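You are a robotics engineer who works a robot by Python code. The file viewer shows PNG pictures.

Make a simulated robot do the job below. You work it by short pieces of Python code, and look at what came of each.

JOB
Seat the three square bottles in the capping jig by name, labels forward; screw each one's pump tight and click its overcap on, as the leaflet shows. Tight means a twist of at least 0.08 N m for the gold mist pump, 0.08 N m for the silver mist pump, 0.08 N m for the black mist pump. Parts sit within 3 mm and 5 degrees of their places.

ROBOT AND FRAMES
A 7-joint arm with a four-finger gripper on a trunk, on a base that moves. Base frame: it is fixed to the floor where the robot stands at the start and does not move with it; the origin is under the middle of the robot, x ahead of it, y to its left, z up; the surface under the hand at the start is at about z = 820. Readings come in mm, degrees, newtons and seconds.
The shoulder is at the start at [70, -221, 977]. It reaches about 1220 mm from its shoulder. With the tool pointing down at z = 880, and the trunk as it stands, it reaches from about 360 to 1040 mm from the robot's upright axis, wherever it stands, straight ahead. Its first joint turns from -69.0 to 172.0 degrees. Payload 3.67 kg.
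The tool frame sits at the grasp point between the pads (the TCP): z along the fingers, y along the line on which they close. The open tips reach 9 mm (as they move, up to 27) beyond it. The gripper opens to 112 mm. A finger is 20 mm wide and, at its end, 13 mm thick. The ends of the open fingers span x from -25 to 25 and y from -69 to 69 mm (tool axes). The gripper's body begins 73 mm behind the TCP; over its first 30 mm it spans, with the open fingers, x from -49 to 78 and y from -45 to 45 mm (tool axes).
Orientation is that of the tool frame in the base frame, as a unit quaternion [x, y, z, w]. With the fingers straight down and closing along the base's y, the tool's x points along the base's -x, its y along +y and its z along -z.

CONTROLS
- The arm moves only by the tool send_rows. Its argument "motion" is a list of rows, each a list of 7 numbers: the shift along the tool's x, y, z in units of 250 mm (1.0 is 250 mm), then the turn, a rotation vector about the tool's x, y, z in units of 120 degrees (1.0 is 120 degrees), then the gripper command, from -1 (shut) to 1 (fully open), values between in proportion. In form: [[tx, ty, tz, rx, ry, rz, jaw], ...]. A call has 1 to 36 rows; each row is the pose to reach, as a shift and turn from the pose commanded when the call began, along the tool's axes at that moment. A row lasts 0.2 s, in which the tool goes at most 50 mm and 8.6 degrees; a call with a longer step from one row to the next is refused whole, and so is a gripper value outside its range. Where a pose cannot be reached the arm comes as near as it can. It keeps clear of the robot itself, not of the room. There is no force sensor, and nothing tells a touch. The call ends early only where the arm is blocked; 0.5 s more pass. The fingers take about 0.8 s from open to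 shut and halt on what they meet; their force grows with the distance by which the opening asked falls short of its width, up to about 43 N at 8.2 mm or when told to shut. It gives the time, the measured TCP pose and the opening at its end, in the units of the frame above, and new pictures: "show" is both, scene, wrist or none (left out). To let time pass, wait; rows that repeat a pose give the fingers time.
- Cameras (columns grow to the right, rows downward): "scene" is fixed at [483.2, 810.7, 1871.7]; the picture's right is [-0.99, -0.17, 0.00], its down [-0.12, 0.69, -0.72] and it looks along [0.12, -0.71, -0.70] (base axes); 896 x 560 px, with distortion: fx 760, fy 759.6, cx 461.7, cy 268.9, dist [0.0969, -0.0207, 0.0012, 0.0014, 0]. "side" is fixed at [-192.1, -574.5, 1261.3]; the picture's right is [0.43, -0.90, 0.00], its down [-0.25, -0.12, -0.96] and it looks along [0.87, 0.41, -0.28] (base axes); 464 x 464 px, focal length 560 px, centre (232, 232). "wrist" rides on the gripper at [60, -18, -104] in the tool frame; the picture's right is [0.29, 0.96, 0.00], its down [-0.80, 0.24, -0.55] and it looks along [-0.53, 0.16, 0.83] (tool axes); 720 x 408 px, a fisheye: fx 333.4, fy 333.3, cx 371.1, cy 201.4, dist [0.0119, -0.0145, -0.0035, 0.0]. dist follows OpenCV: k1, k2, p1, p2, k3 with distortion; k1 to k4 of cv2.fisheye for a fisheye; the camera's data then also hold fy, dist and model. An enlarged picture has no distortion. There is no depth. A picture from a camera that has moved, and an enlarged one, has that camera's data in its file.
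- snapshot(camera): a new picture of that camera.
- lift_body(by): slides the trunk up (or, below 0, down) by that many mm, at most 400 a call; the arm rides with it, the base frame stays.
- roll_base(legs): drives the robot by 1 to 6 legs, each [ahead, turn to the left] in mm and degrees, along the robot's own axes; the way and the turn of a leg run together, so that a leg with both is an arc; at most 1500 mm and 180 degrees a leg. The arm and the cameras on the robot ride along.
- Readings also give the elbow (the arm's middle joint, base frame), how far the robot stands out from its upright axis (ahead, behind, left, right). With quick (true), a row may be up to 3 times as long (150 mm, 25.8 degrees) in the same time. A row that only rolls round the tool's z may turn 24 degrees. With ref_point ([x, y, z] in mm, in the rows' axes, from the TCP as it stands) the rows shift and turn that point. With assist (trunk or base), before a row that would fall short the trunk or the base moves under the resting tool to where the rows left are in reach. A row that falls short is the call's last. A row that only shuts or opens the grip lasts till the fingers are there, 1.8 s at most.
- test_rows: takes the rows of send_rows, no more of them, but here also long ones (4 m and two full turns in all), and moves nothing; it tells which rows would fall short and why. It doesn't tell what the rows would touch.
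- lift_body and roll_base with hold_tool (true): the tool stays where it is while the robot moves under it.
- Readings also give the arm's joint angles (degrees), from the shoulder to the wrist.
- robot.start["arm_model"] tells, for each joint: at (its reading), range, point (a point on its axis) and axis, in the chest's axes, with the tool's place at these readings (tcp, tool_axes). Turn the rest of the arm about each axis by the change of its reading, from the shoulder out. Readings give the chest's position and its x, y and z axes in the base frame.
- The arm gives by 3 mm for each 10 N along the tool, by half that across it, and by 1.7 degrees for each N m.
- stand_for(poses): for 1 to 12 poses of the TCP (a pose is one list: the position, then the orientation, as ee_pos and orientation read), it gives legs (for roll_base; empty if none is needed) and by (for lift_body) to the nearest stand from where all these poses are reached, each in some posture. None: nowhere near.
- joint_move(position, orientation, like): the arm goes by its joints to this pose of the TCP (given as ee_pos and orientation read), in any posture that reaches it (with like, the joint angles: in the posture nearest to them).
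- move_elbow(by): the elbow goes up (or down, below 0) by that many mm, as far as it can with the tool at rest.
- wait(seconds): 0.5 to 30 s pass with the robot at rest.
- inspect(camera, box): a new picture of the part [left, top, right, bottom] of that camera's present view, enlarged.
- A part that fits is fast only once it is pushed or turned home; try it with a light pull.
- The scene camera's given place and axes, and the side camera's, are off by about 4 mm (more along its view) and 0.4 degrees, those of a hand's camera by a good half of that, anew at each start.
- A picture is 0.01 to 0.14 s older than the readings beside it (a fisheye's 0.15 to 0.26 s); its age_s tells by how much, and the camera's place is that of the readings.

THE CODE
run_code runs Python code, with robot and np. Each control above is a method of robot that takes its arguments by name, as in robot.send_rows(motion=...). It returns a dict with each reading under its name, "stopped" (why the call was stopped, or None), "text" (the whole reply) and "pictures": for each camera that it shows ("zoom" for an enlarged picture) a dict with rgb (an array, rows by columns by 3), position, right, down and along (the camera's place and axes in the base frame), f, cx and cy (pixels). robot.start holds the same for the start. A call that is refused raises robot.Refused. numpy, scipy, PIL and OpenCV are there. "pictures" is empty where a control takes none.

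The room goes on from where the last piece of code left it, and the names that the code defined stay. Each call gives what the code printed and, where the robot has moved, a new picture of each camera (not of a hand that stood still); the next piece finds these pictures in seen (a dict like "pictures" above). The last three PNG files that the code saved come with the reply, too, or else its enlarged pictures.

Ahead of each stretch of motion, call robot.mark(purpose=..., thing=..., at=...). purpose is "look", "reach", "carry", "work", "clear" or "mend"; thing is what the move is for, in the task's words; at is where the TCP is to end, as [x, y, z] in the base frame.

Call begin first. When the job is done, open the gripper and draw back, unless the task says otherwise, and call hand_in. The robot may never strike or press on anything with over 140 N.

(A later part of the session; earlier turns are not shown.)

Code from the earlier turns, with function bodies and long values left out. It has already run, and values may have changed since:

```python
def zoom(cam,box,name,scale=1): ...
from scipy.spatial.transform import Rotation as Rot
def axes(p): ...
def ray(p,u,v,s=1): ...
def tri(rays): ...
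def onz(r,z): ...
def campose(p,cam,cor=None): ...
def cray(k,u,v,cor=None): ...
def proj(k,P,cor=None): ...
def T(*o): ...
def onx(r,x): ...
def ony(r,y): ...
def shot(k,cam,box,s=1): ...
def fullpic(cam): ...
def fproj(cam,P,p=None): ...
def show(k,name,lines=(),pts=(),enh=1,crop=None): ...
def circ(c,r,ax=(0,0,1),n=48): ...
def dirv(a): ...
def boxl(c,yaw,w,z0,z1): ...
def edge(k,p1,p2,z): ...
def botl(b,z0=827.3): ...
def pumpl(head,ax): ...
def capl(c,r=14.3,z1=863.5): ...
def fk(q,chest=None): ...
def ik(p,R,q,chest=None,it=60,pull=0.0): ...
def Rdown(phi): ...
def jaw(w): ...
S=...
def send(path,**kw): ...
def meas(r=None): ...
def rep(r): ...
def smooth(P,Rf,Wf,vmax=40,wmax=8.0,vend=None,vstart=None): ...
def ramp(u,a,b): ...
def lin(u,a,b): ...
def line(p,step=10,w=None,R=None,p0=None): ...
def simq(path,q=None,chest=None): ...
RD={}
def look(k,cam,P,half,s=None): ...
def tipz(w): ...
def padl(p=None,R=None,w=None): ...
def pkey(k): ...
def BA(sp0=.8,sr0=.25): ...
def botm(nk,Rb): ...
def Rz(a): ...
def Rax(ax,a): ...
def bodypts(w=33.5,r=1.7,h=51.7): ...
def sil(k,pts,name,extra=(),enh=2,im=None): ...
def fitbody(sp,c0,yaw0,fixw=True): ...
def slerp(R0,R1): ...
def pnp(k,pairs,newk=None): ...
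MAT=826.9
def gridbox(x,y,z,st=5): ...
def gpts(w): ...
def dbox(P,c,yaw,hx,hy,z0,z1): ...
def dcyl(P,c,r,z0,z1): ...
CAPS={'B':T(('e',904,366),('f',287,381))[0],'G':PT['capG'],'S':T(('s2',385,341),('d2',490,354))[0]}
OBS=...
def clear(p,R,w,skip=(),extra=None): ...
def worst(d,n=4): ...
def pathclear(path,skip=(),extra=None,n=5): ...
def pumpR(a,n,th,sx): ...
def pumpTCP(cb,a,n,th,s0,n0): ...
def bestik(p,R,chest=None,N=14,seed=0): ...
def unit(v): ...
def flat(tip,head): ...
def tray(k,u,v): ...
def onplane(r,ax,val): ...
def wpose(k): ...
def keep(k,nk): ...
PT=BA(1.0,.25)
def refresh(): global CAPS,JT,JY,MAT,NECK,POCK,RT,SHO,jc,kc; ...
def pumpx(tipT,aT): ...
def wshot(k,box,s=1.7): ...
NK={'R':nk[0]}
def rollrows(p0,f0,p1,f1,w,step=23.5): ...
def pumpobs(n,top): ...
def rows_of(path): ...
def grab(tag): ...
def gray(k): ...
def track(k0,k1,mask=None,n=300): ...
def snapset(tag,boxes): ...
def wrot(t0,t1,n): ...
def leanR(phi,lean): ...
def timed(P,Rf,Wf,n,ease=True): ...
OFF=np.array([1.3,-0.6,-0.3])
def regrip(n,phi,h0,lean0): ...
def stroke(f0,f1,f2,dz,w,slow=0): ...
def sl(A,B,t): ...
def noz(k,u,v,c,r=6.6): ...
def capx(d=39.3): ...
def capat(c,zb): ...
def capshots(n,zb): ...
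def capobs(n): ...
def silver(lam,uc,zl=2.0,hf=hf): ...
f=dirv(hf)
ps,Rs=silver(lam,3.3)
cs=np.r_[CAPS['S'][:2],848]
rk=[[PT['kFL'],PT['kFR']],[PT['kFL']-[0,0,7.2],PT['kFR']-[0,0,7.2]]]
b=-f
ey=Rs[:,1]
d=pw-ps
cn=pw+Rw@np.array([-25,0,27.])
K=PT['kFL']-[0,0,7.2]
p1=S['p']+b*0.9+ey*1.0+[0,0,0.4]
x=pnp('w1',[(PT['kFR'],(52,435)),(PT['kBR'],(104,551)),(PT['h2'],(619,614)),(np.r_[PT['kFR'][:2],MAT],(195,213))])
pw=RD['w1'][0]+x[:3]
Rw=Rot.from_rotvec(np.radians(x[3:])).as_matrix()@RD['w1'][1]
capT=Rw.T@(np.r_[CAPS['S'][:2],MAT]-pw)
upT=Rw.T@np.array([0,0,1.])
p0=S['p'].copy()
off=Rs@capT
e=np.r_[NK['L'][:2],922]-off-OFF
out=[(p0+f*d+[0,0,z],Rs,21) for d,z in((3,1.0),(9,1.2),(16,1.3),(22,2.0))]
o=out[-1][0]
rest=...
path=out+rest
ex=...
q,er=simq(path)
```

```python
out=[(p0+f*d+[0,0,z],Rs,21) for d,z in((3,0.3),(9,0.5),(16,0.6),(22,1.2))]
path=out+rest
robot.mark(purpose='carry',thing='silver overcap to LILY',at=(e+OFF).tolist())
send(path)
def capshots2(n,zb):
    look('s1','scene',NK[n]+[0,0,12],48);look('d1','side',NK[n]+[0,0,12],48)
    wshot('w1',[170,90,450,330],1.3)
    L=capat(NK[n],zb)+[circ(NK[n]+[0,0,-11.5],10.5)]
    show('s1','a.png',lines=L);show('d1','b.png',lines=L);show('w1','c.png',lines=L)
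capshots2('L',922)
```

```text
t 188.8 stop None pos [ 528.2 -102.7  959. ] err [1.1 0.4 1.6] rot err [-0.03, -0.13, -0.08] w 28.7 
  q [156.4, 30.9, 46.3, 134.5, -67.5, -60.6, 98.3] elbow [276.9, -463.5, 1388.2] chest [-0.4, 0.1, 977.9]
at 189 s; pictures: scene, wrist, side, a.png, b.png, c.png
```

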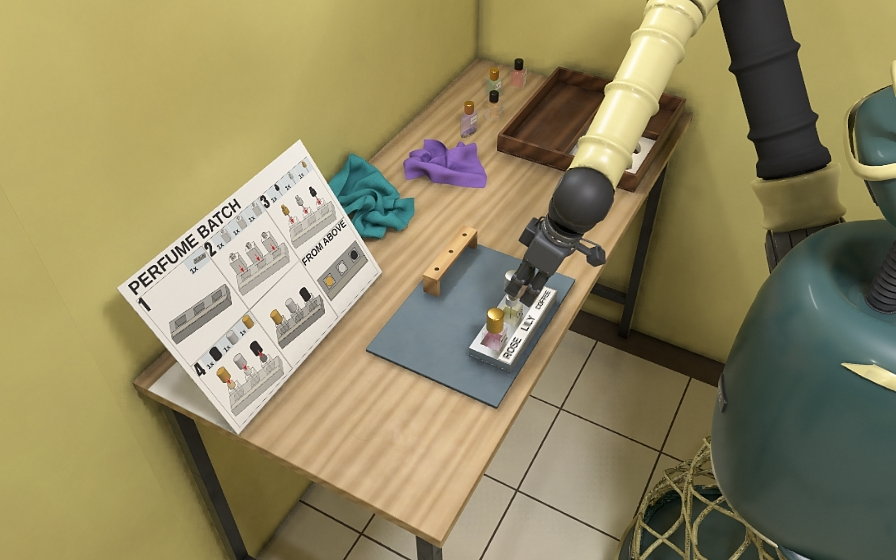

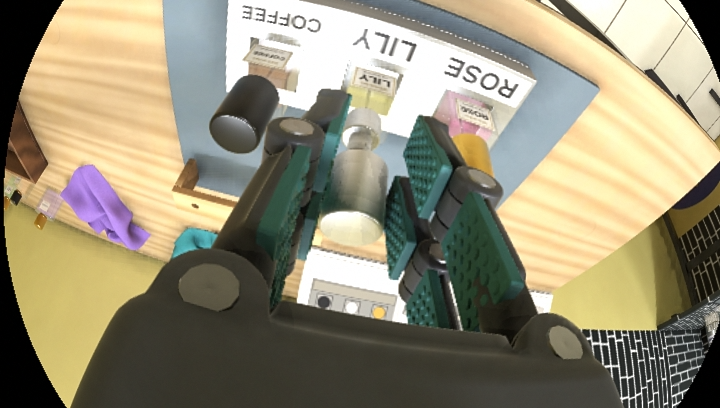

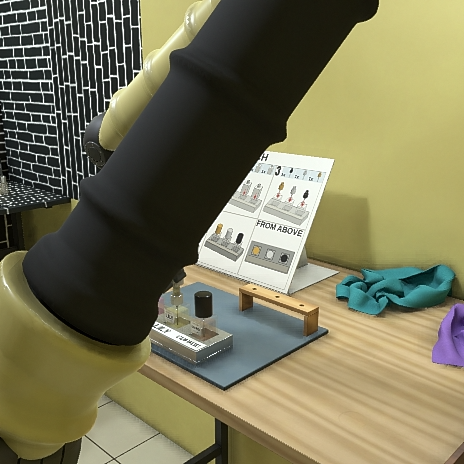

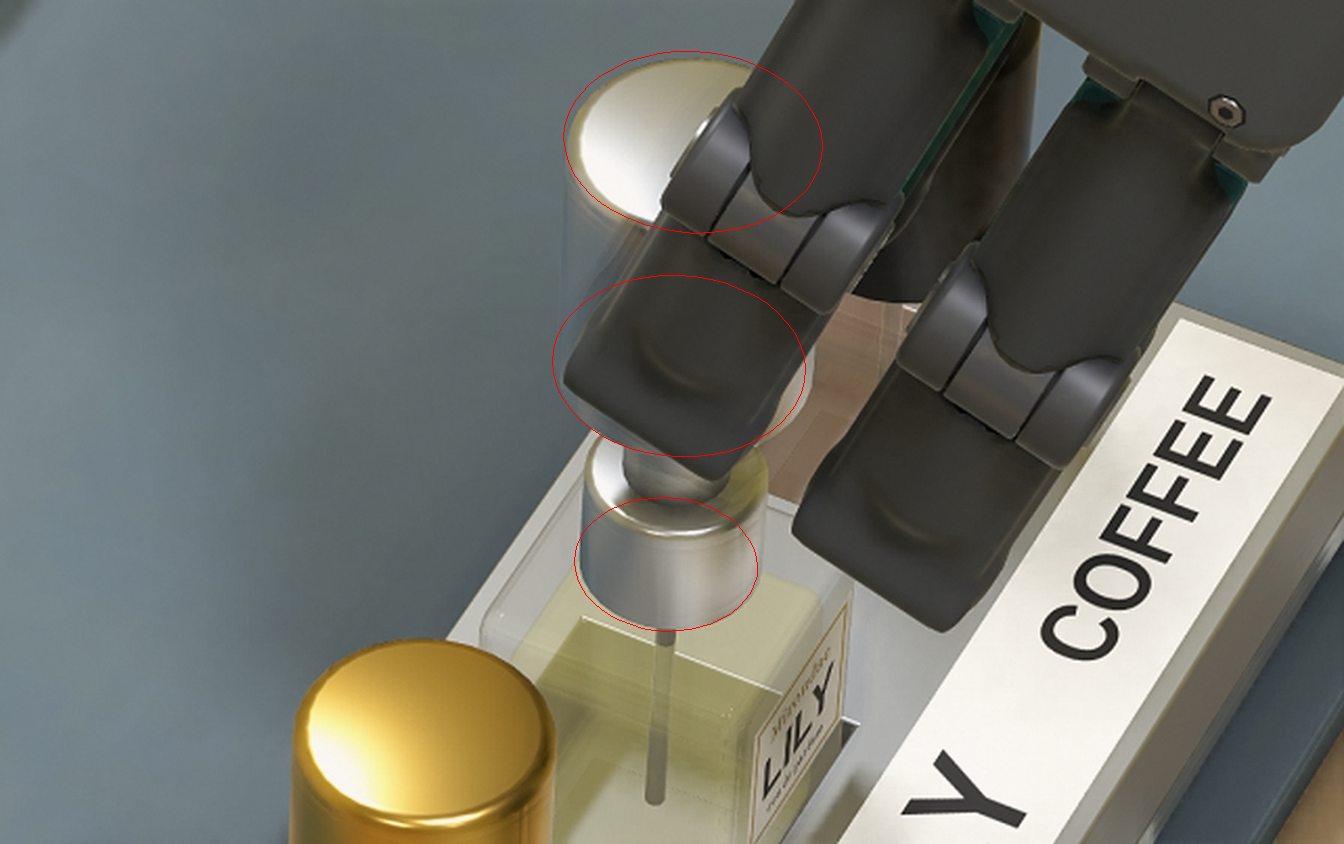

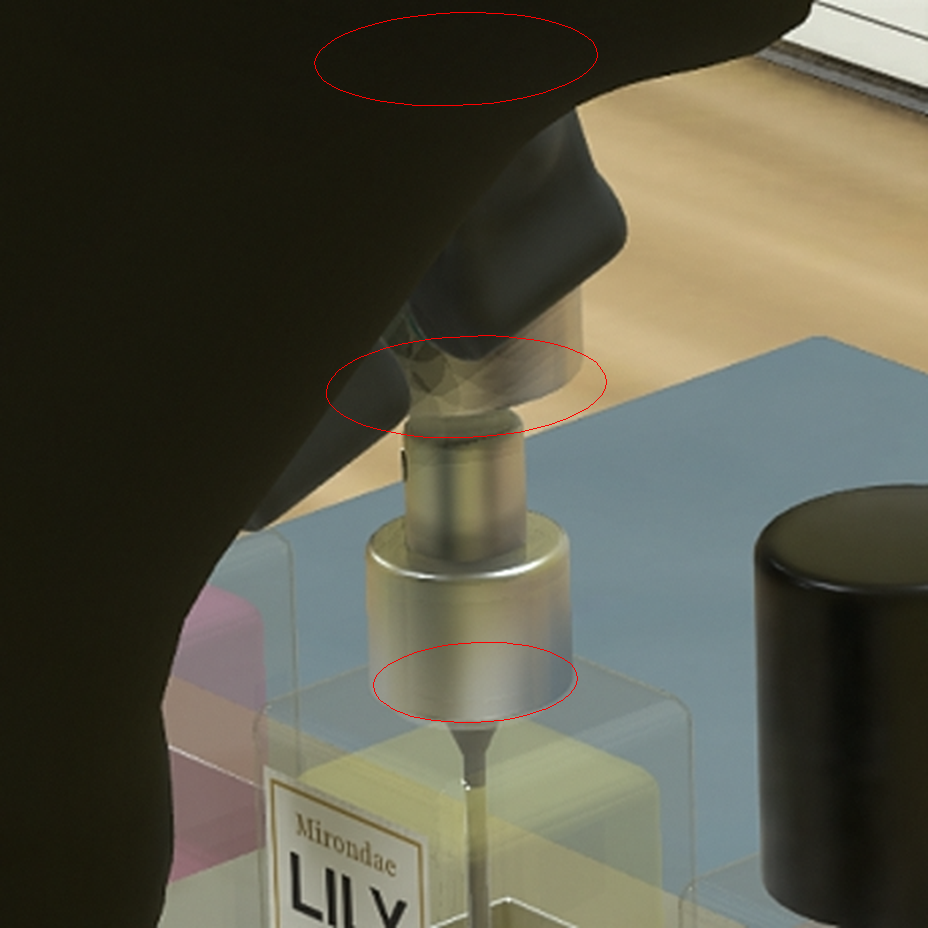

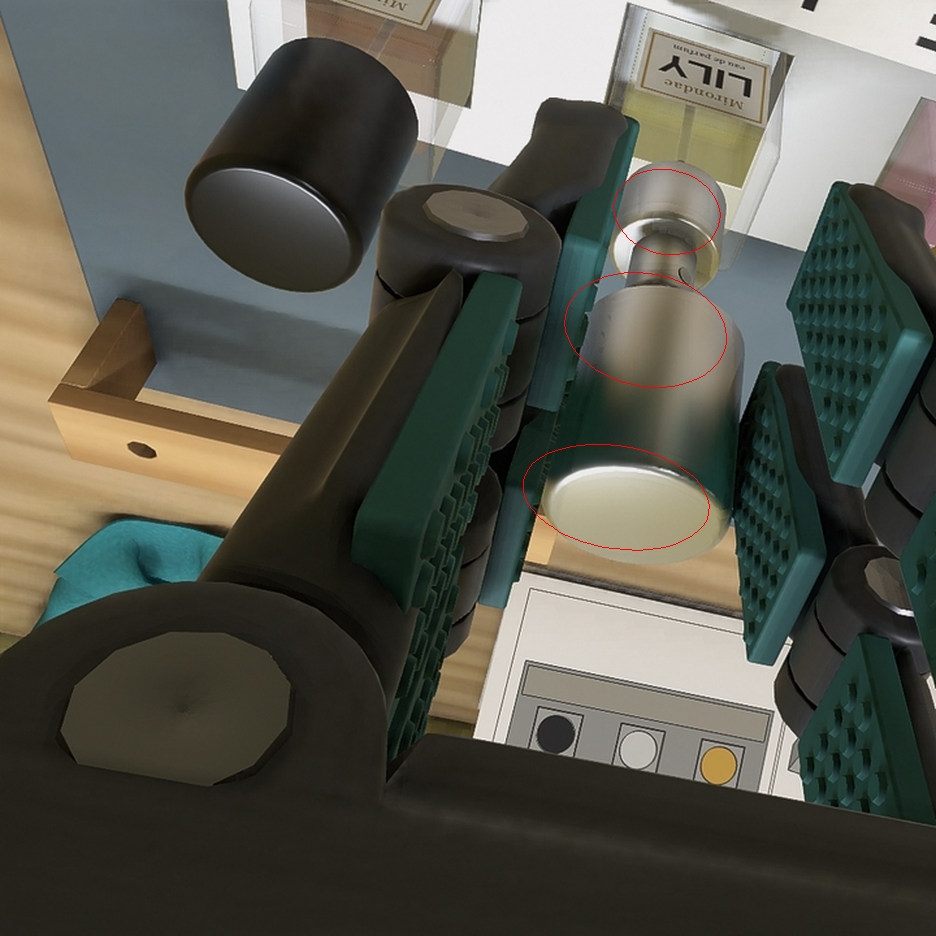

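```python
NK['L']=np.array([554.4,-113.1,900.8])
p0=S['p']+[0.6,-1.6,0]
robot.mark(purpose='carry',thing='silver overcap onto LILY',at=(p0+OFF-[0,0,16]).tolist())
send([(p0-[0,0,d],Rs,21) for d in (2.5,7,12,16)])
capshots2('L',908)
```

```text
t 190.1 stop None pos [ 530.4 -104.5  940.8] err [ 2.7  0.2 -0.6] rot err [-0.03, -0.13, -0.08] w 28.7 
  q [155.2, 30.7, 45.4, 135.2, -69.9, -59.4, 99.8] elbow [286.3, -465.9, 1385.1] chest [-0.0, -0.5, 977.8]
at 190 s; pictures: scene, wrist, side, a.png, b.png, c.png
```

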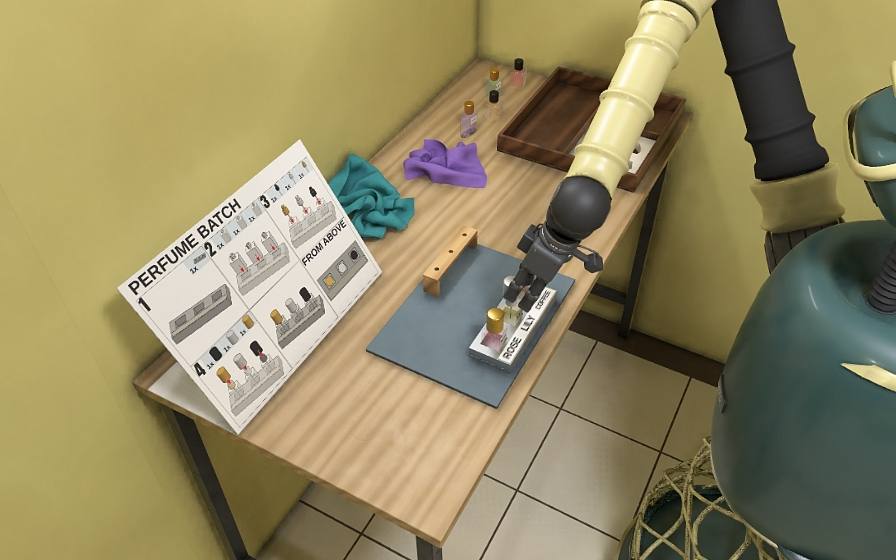

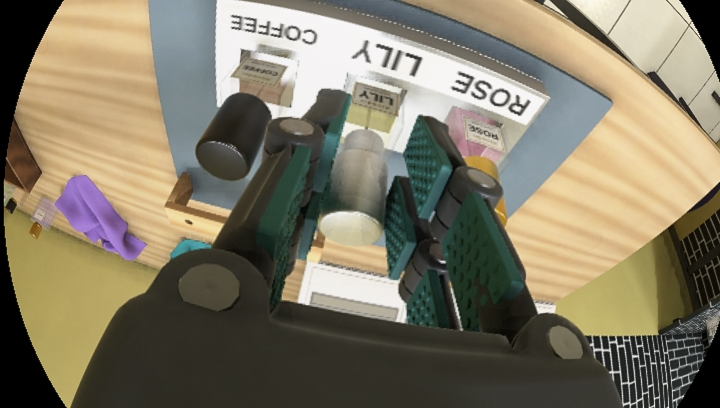

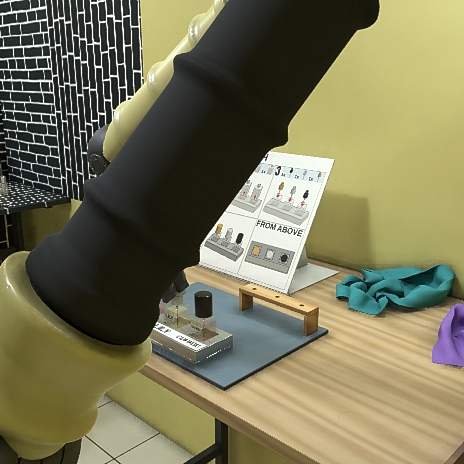

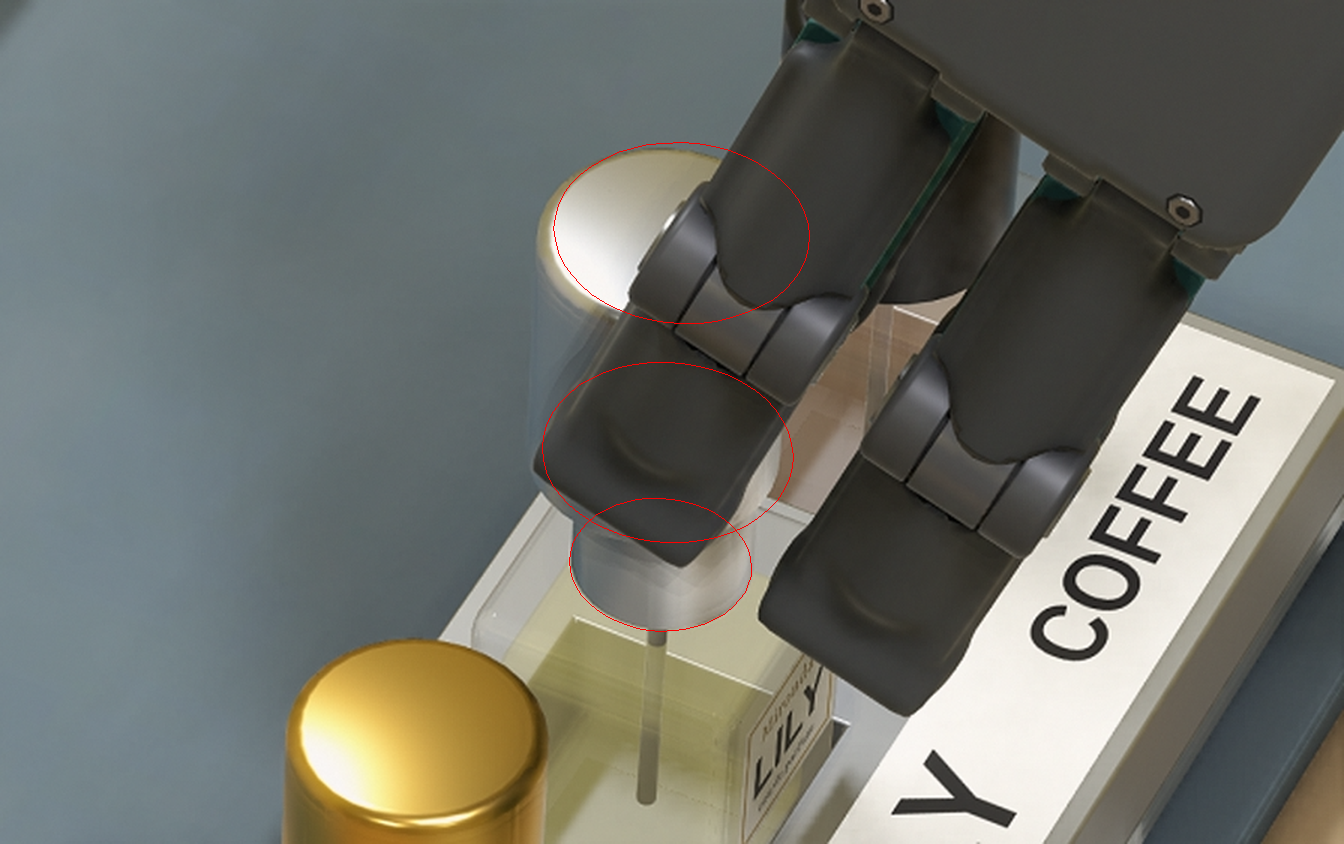

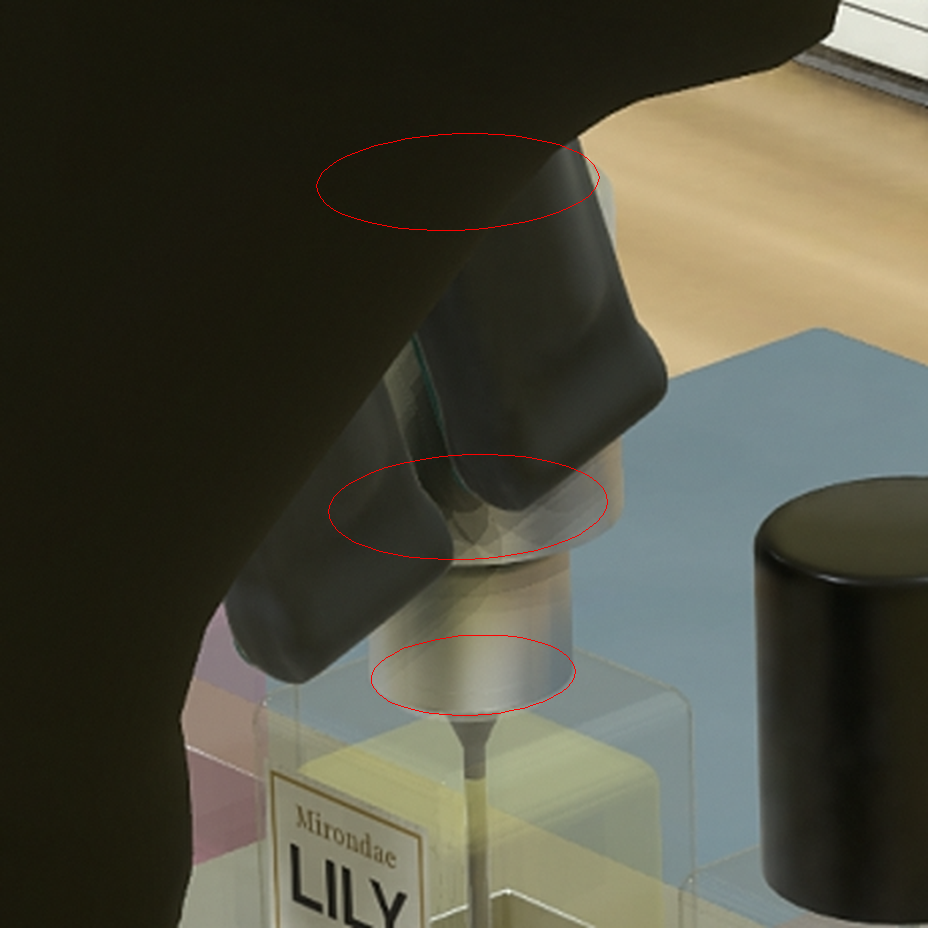

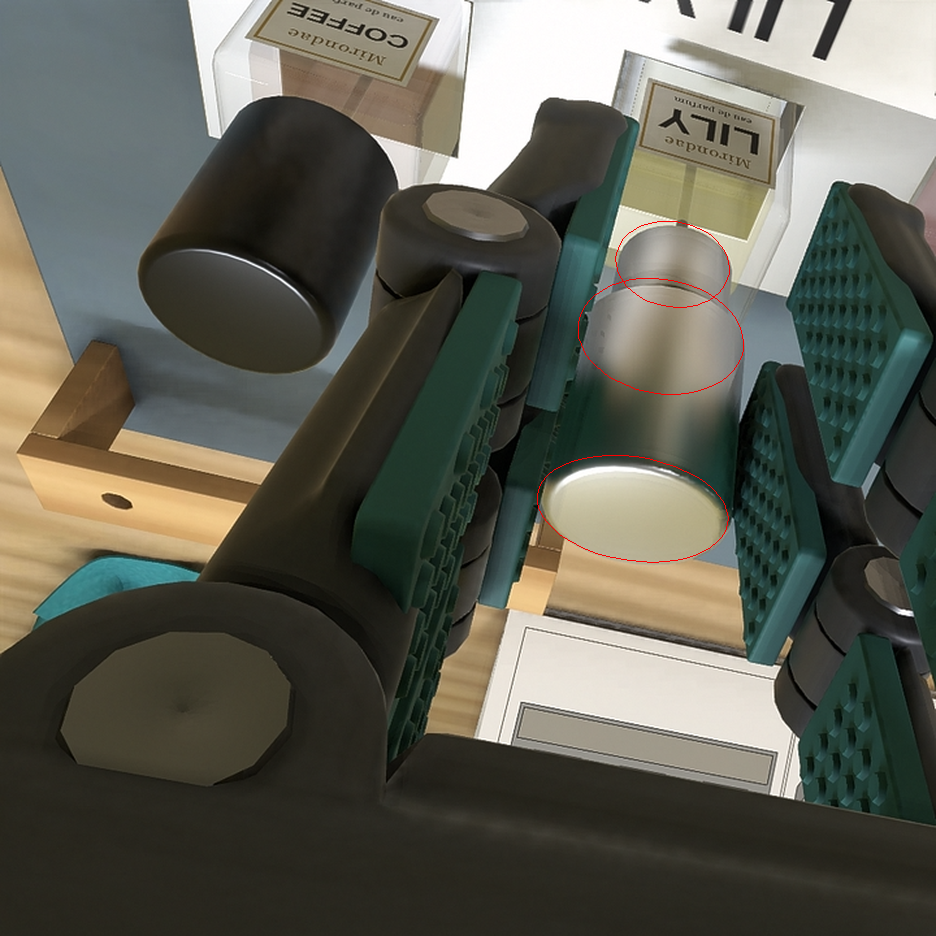

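```python
p0=S['p']+[-1.25,0.8,0]
robot.mark(purpose='carry',thing='silver overcap onto LILY',at=(p0+OFF-[0,0,9]).tolist())
send([(p0-[0,0,d],Rs,21) for d in (0.3,2,5,9)])
capshots2('L',898.3)
```

```text
t 191.4 stop None pos [ 528.1 -103.9  932.7] err [ 1.7 -0.   0.3] rot err [-0.03, -0.13, -0.08] w 28.7 
  q [154.8, 30.2, 44.8, 135.8, -70.8, -58.4, 100.9] elbow [289.4, -460.1, 1383.9] chest [-0.1, -0.6, 977.8]
at 191 s; pictures: scene, wrist, side, a.png, b.png, c.png
```

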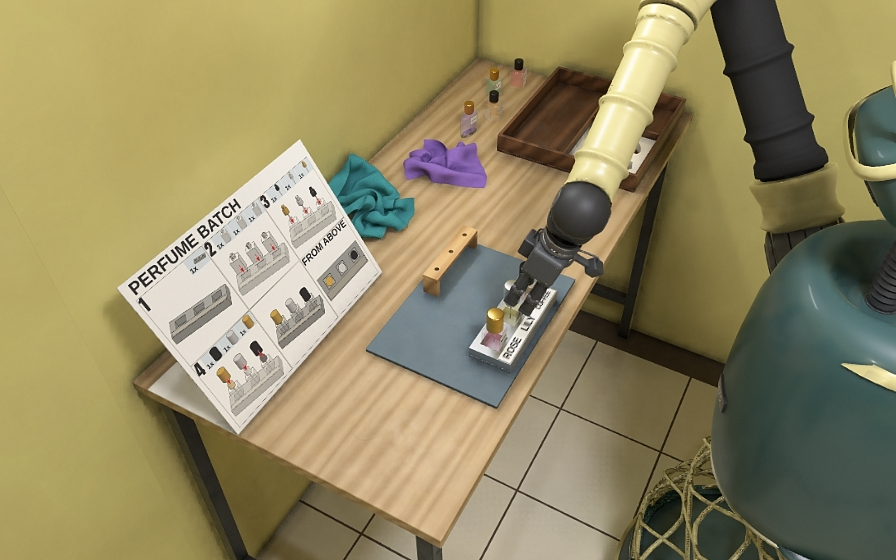

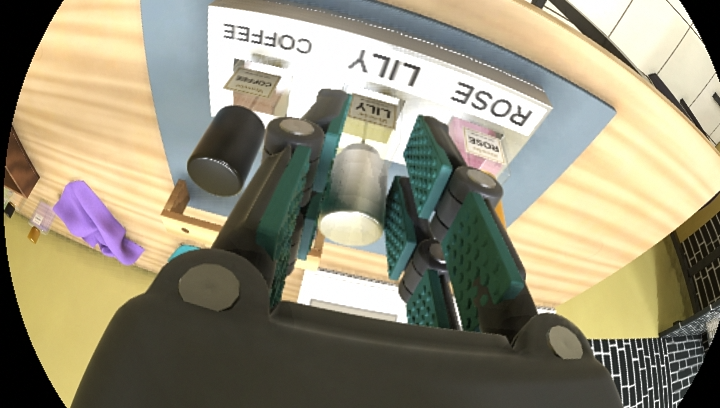

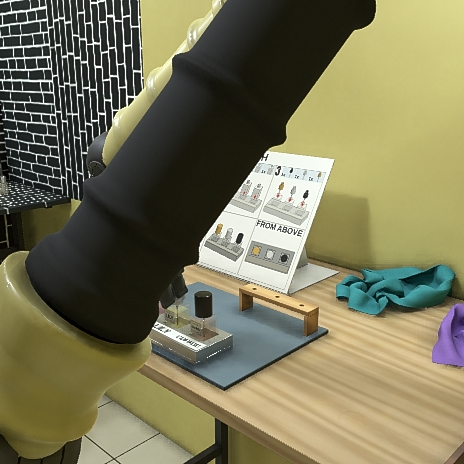

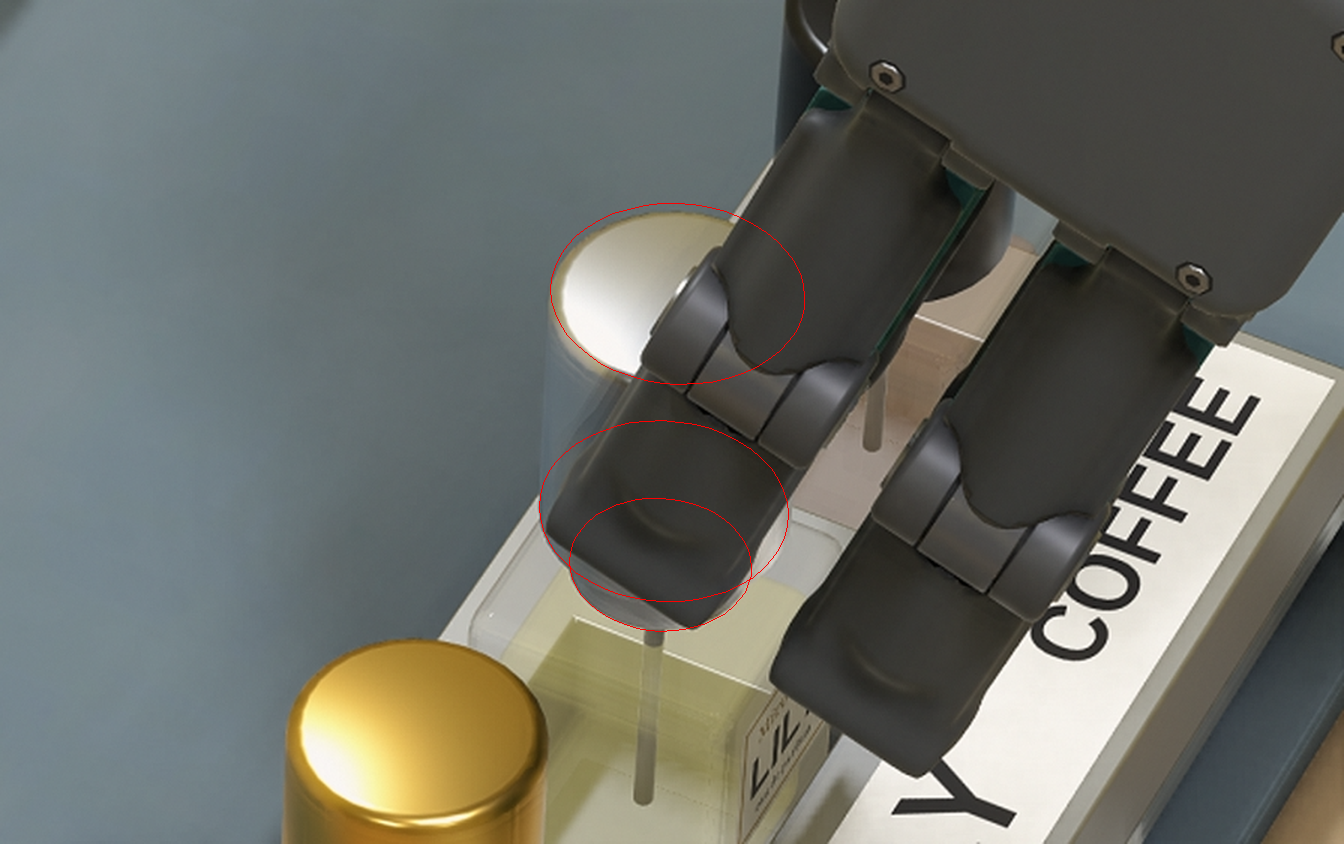

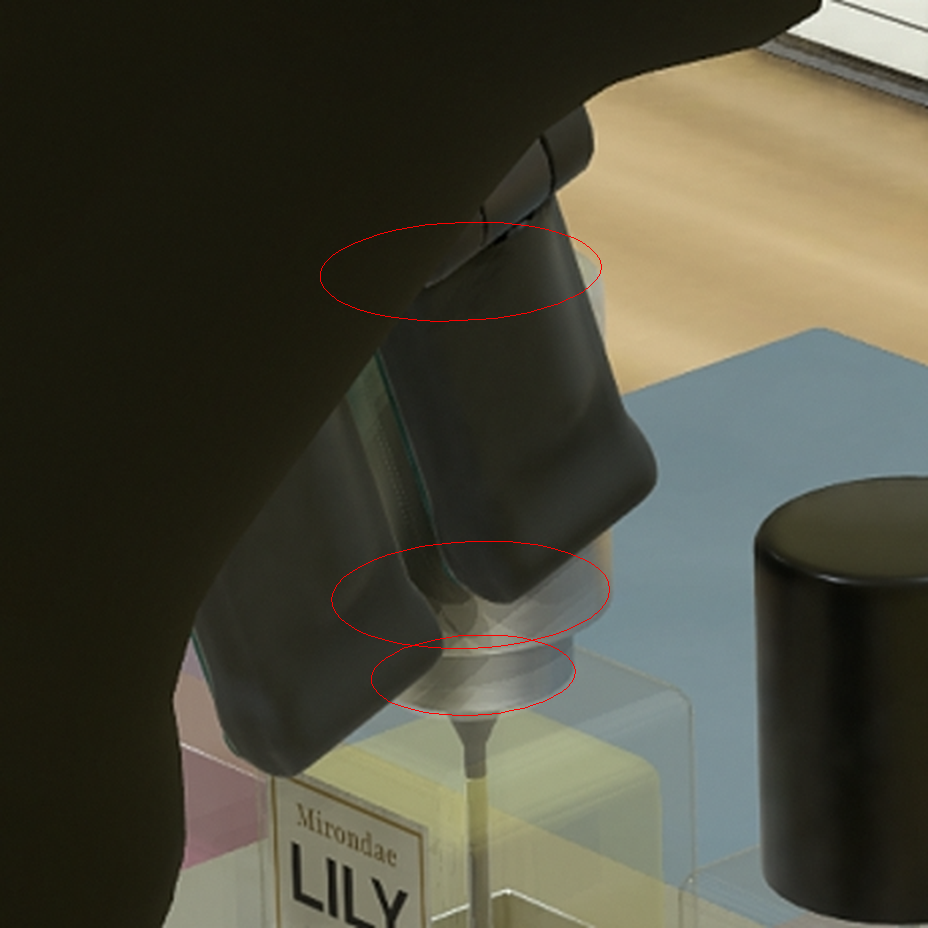

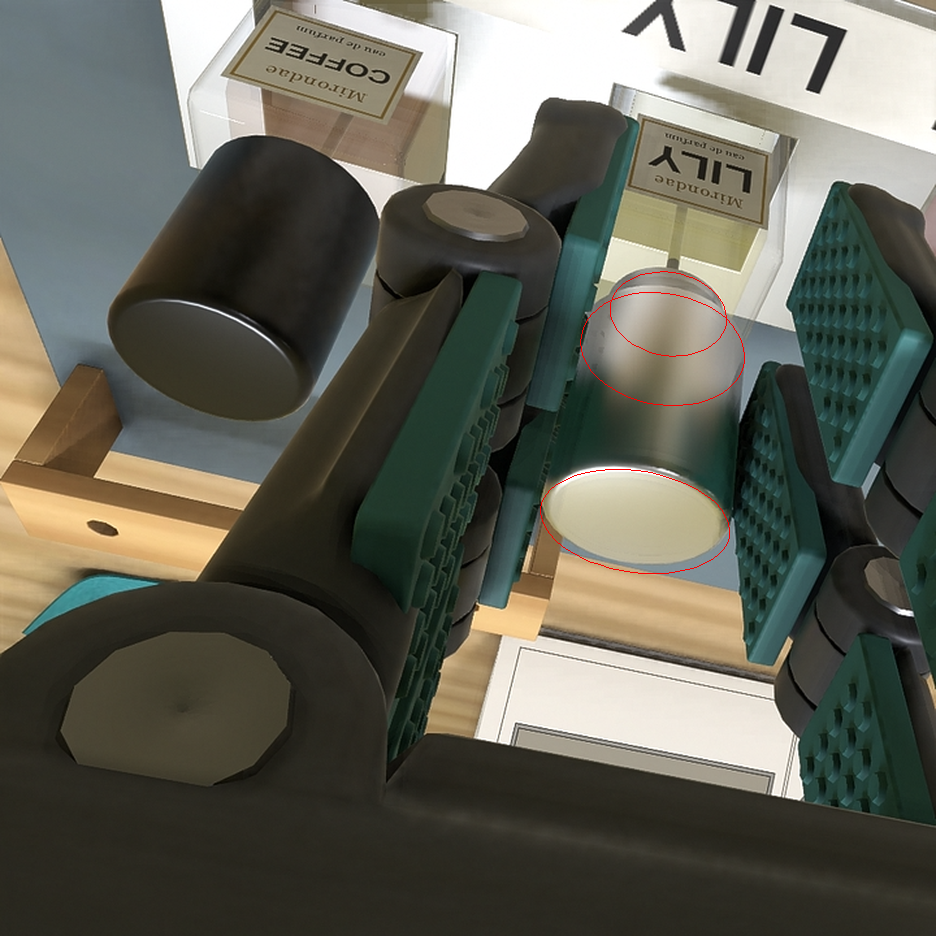

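```python
p0=S['p'].copy()
robot.mark(purpose='work',thing='click the silver overcap onto LILY',at=(p0+OFF-[0,0,9.6]).tolist())
send([(p0-[0,0,d]+b*bb,Rs,19) for d,bb in ((3,0),(6,0),(9,0),(12.3,0.3),(15.5,0.6))])
capshots2('L',888)
```

```text
t 192.6 stop None pos [ 527.3 -103.4  922.4] err [0.3 0.6 5.5] rot err [-0.24, -0.94, -0.34] w 28.7 
  q [153.9, 29.5, 44.5, 136.4, -73.0, -57.6, 103.1] elbow [297.8, -454.2, 1385.3] chest [-0.5, -0.2, 977.5]
at 193 s; pictures: scene, wrist, side, a.png, b.png, c.png
```

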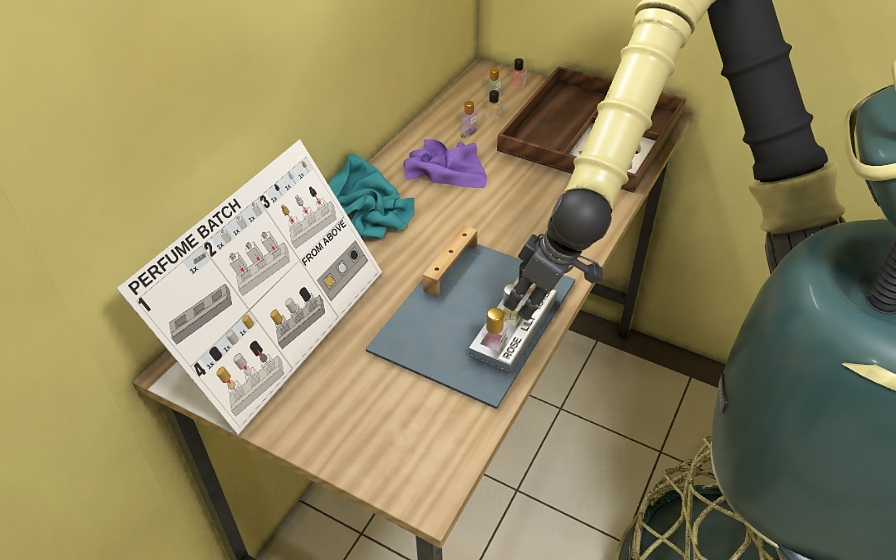

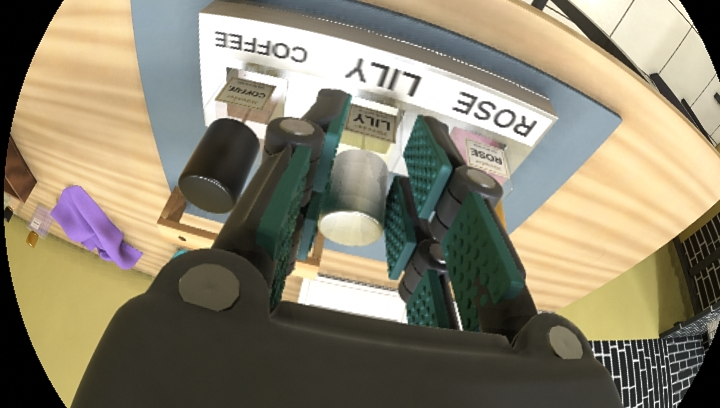

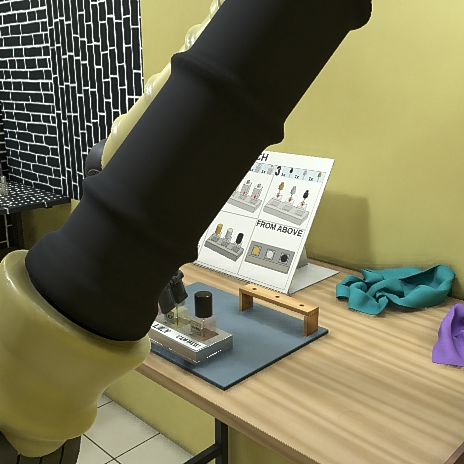

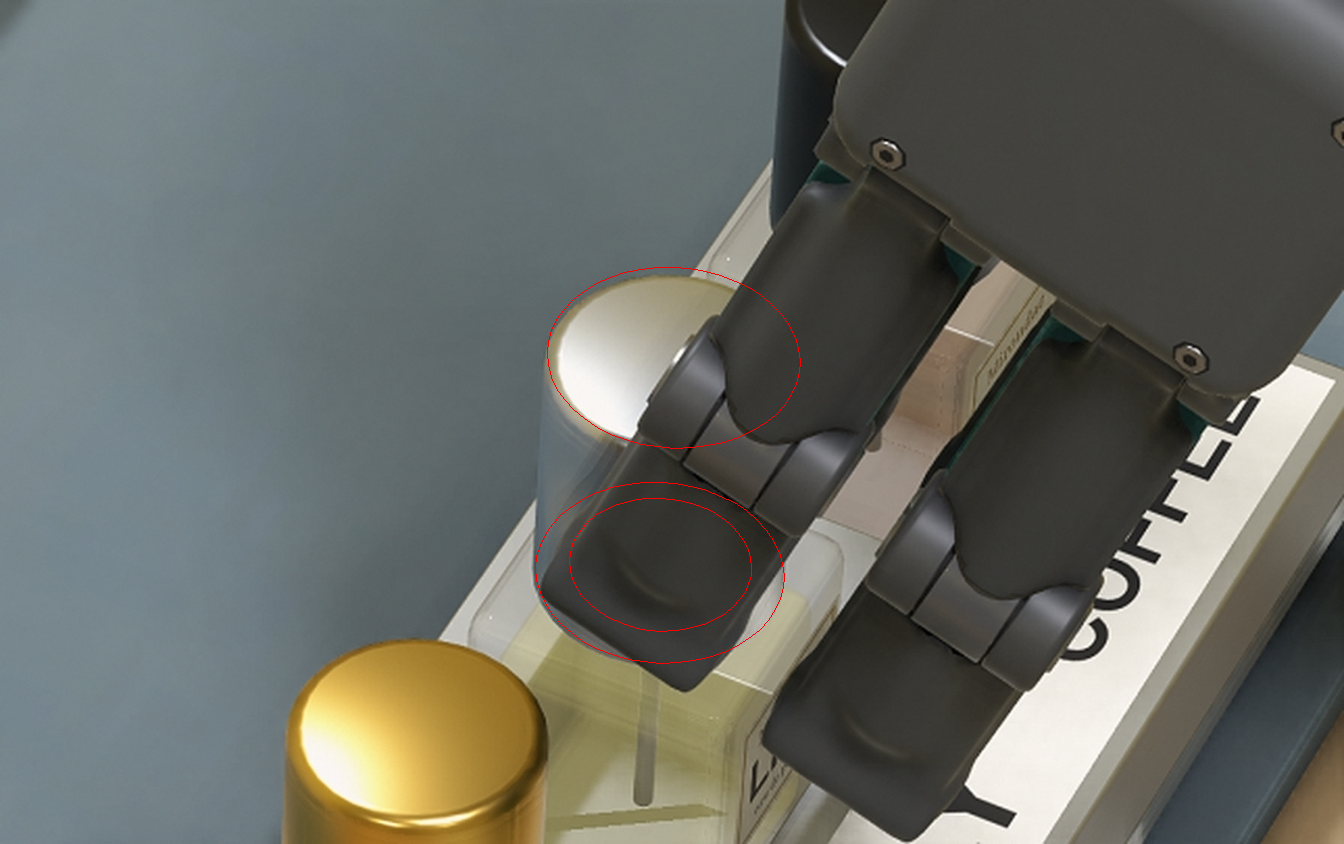

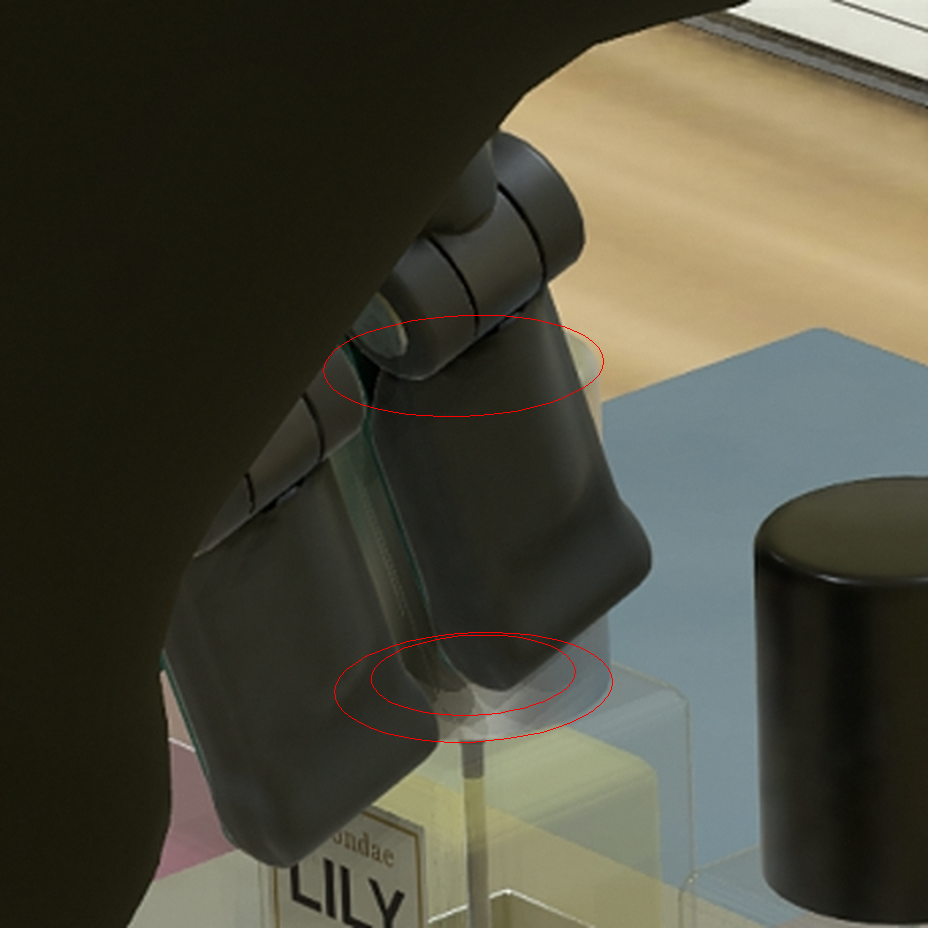

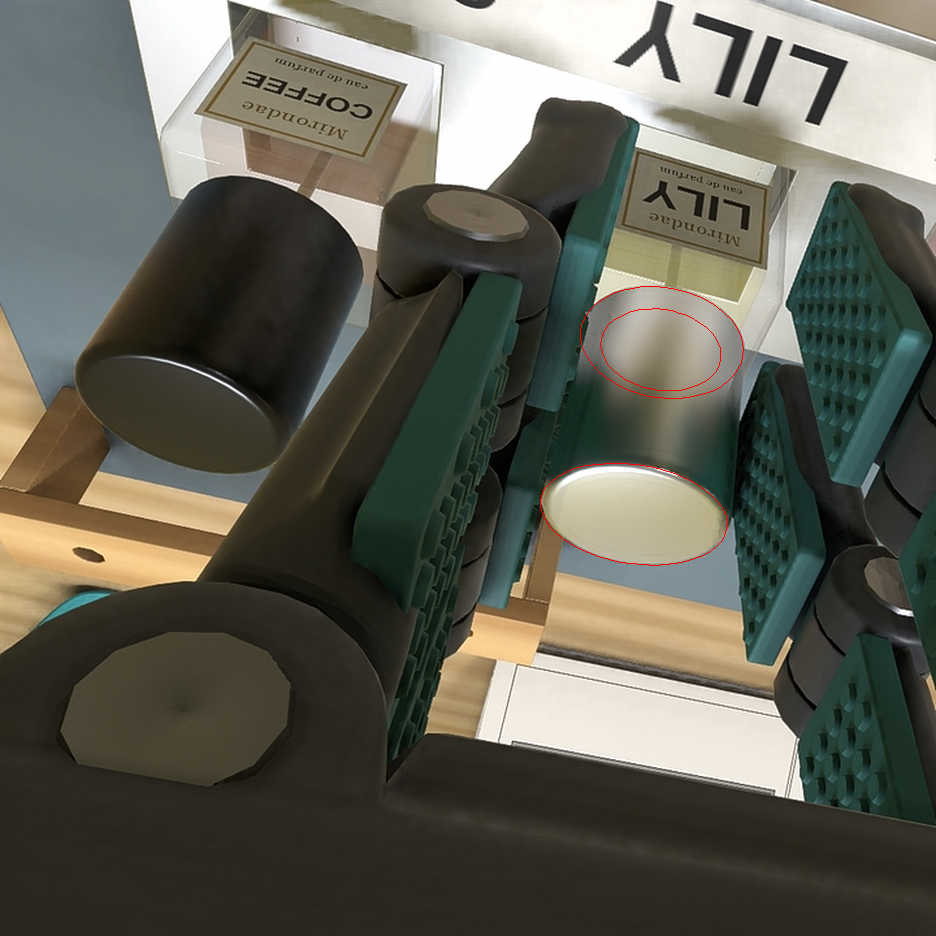

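```python
p1=p0-[0,0,9.6-3.2]
robot.mark(purpose='work',thing='light pull on the silver overcap',at=(p1+OFF).tolist())
send([(p1-[0,0,4],Rs,19),(p1,Rs,19)])
capshots2('L',888)
```

```text
t 193.4 stop None pos [ 527.5 -105.   926.5] err [ 1.1 -1.1  0.5] rot err [0.06, -0.15, 0.05] w 28.7 
  q [154.2, 30.0, 44.6, 136.1, -71.7, -58.0, 101.7] elbow [297.0, -456.8, 1383.5] chest [-0.3, -0.3, 976.1]
at 193 s; pictures: scene, wrist, side, a.png, b.png, c.png
```

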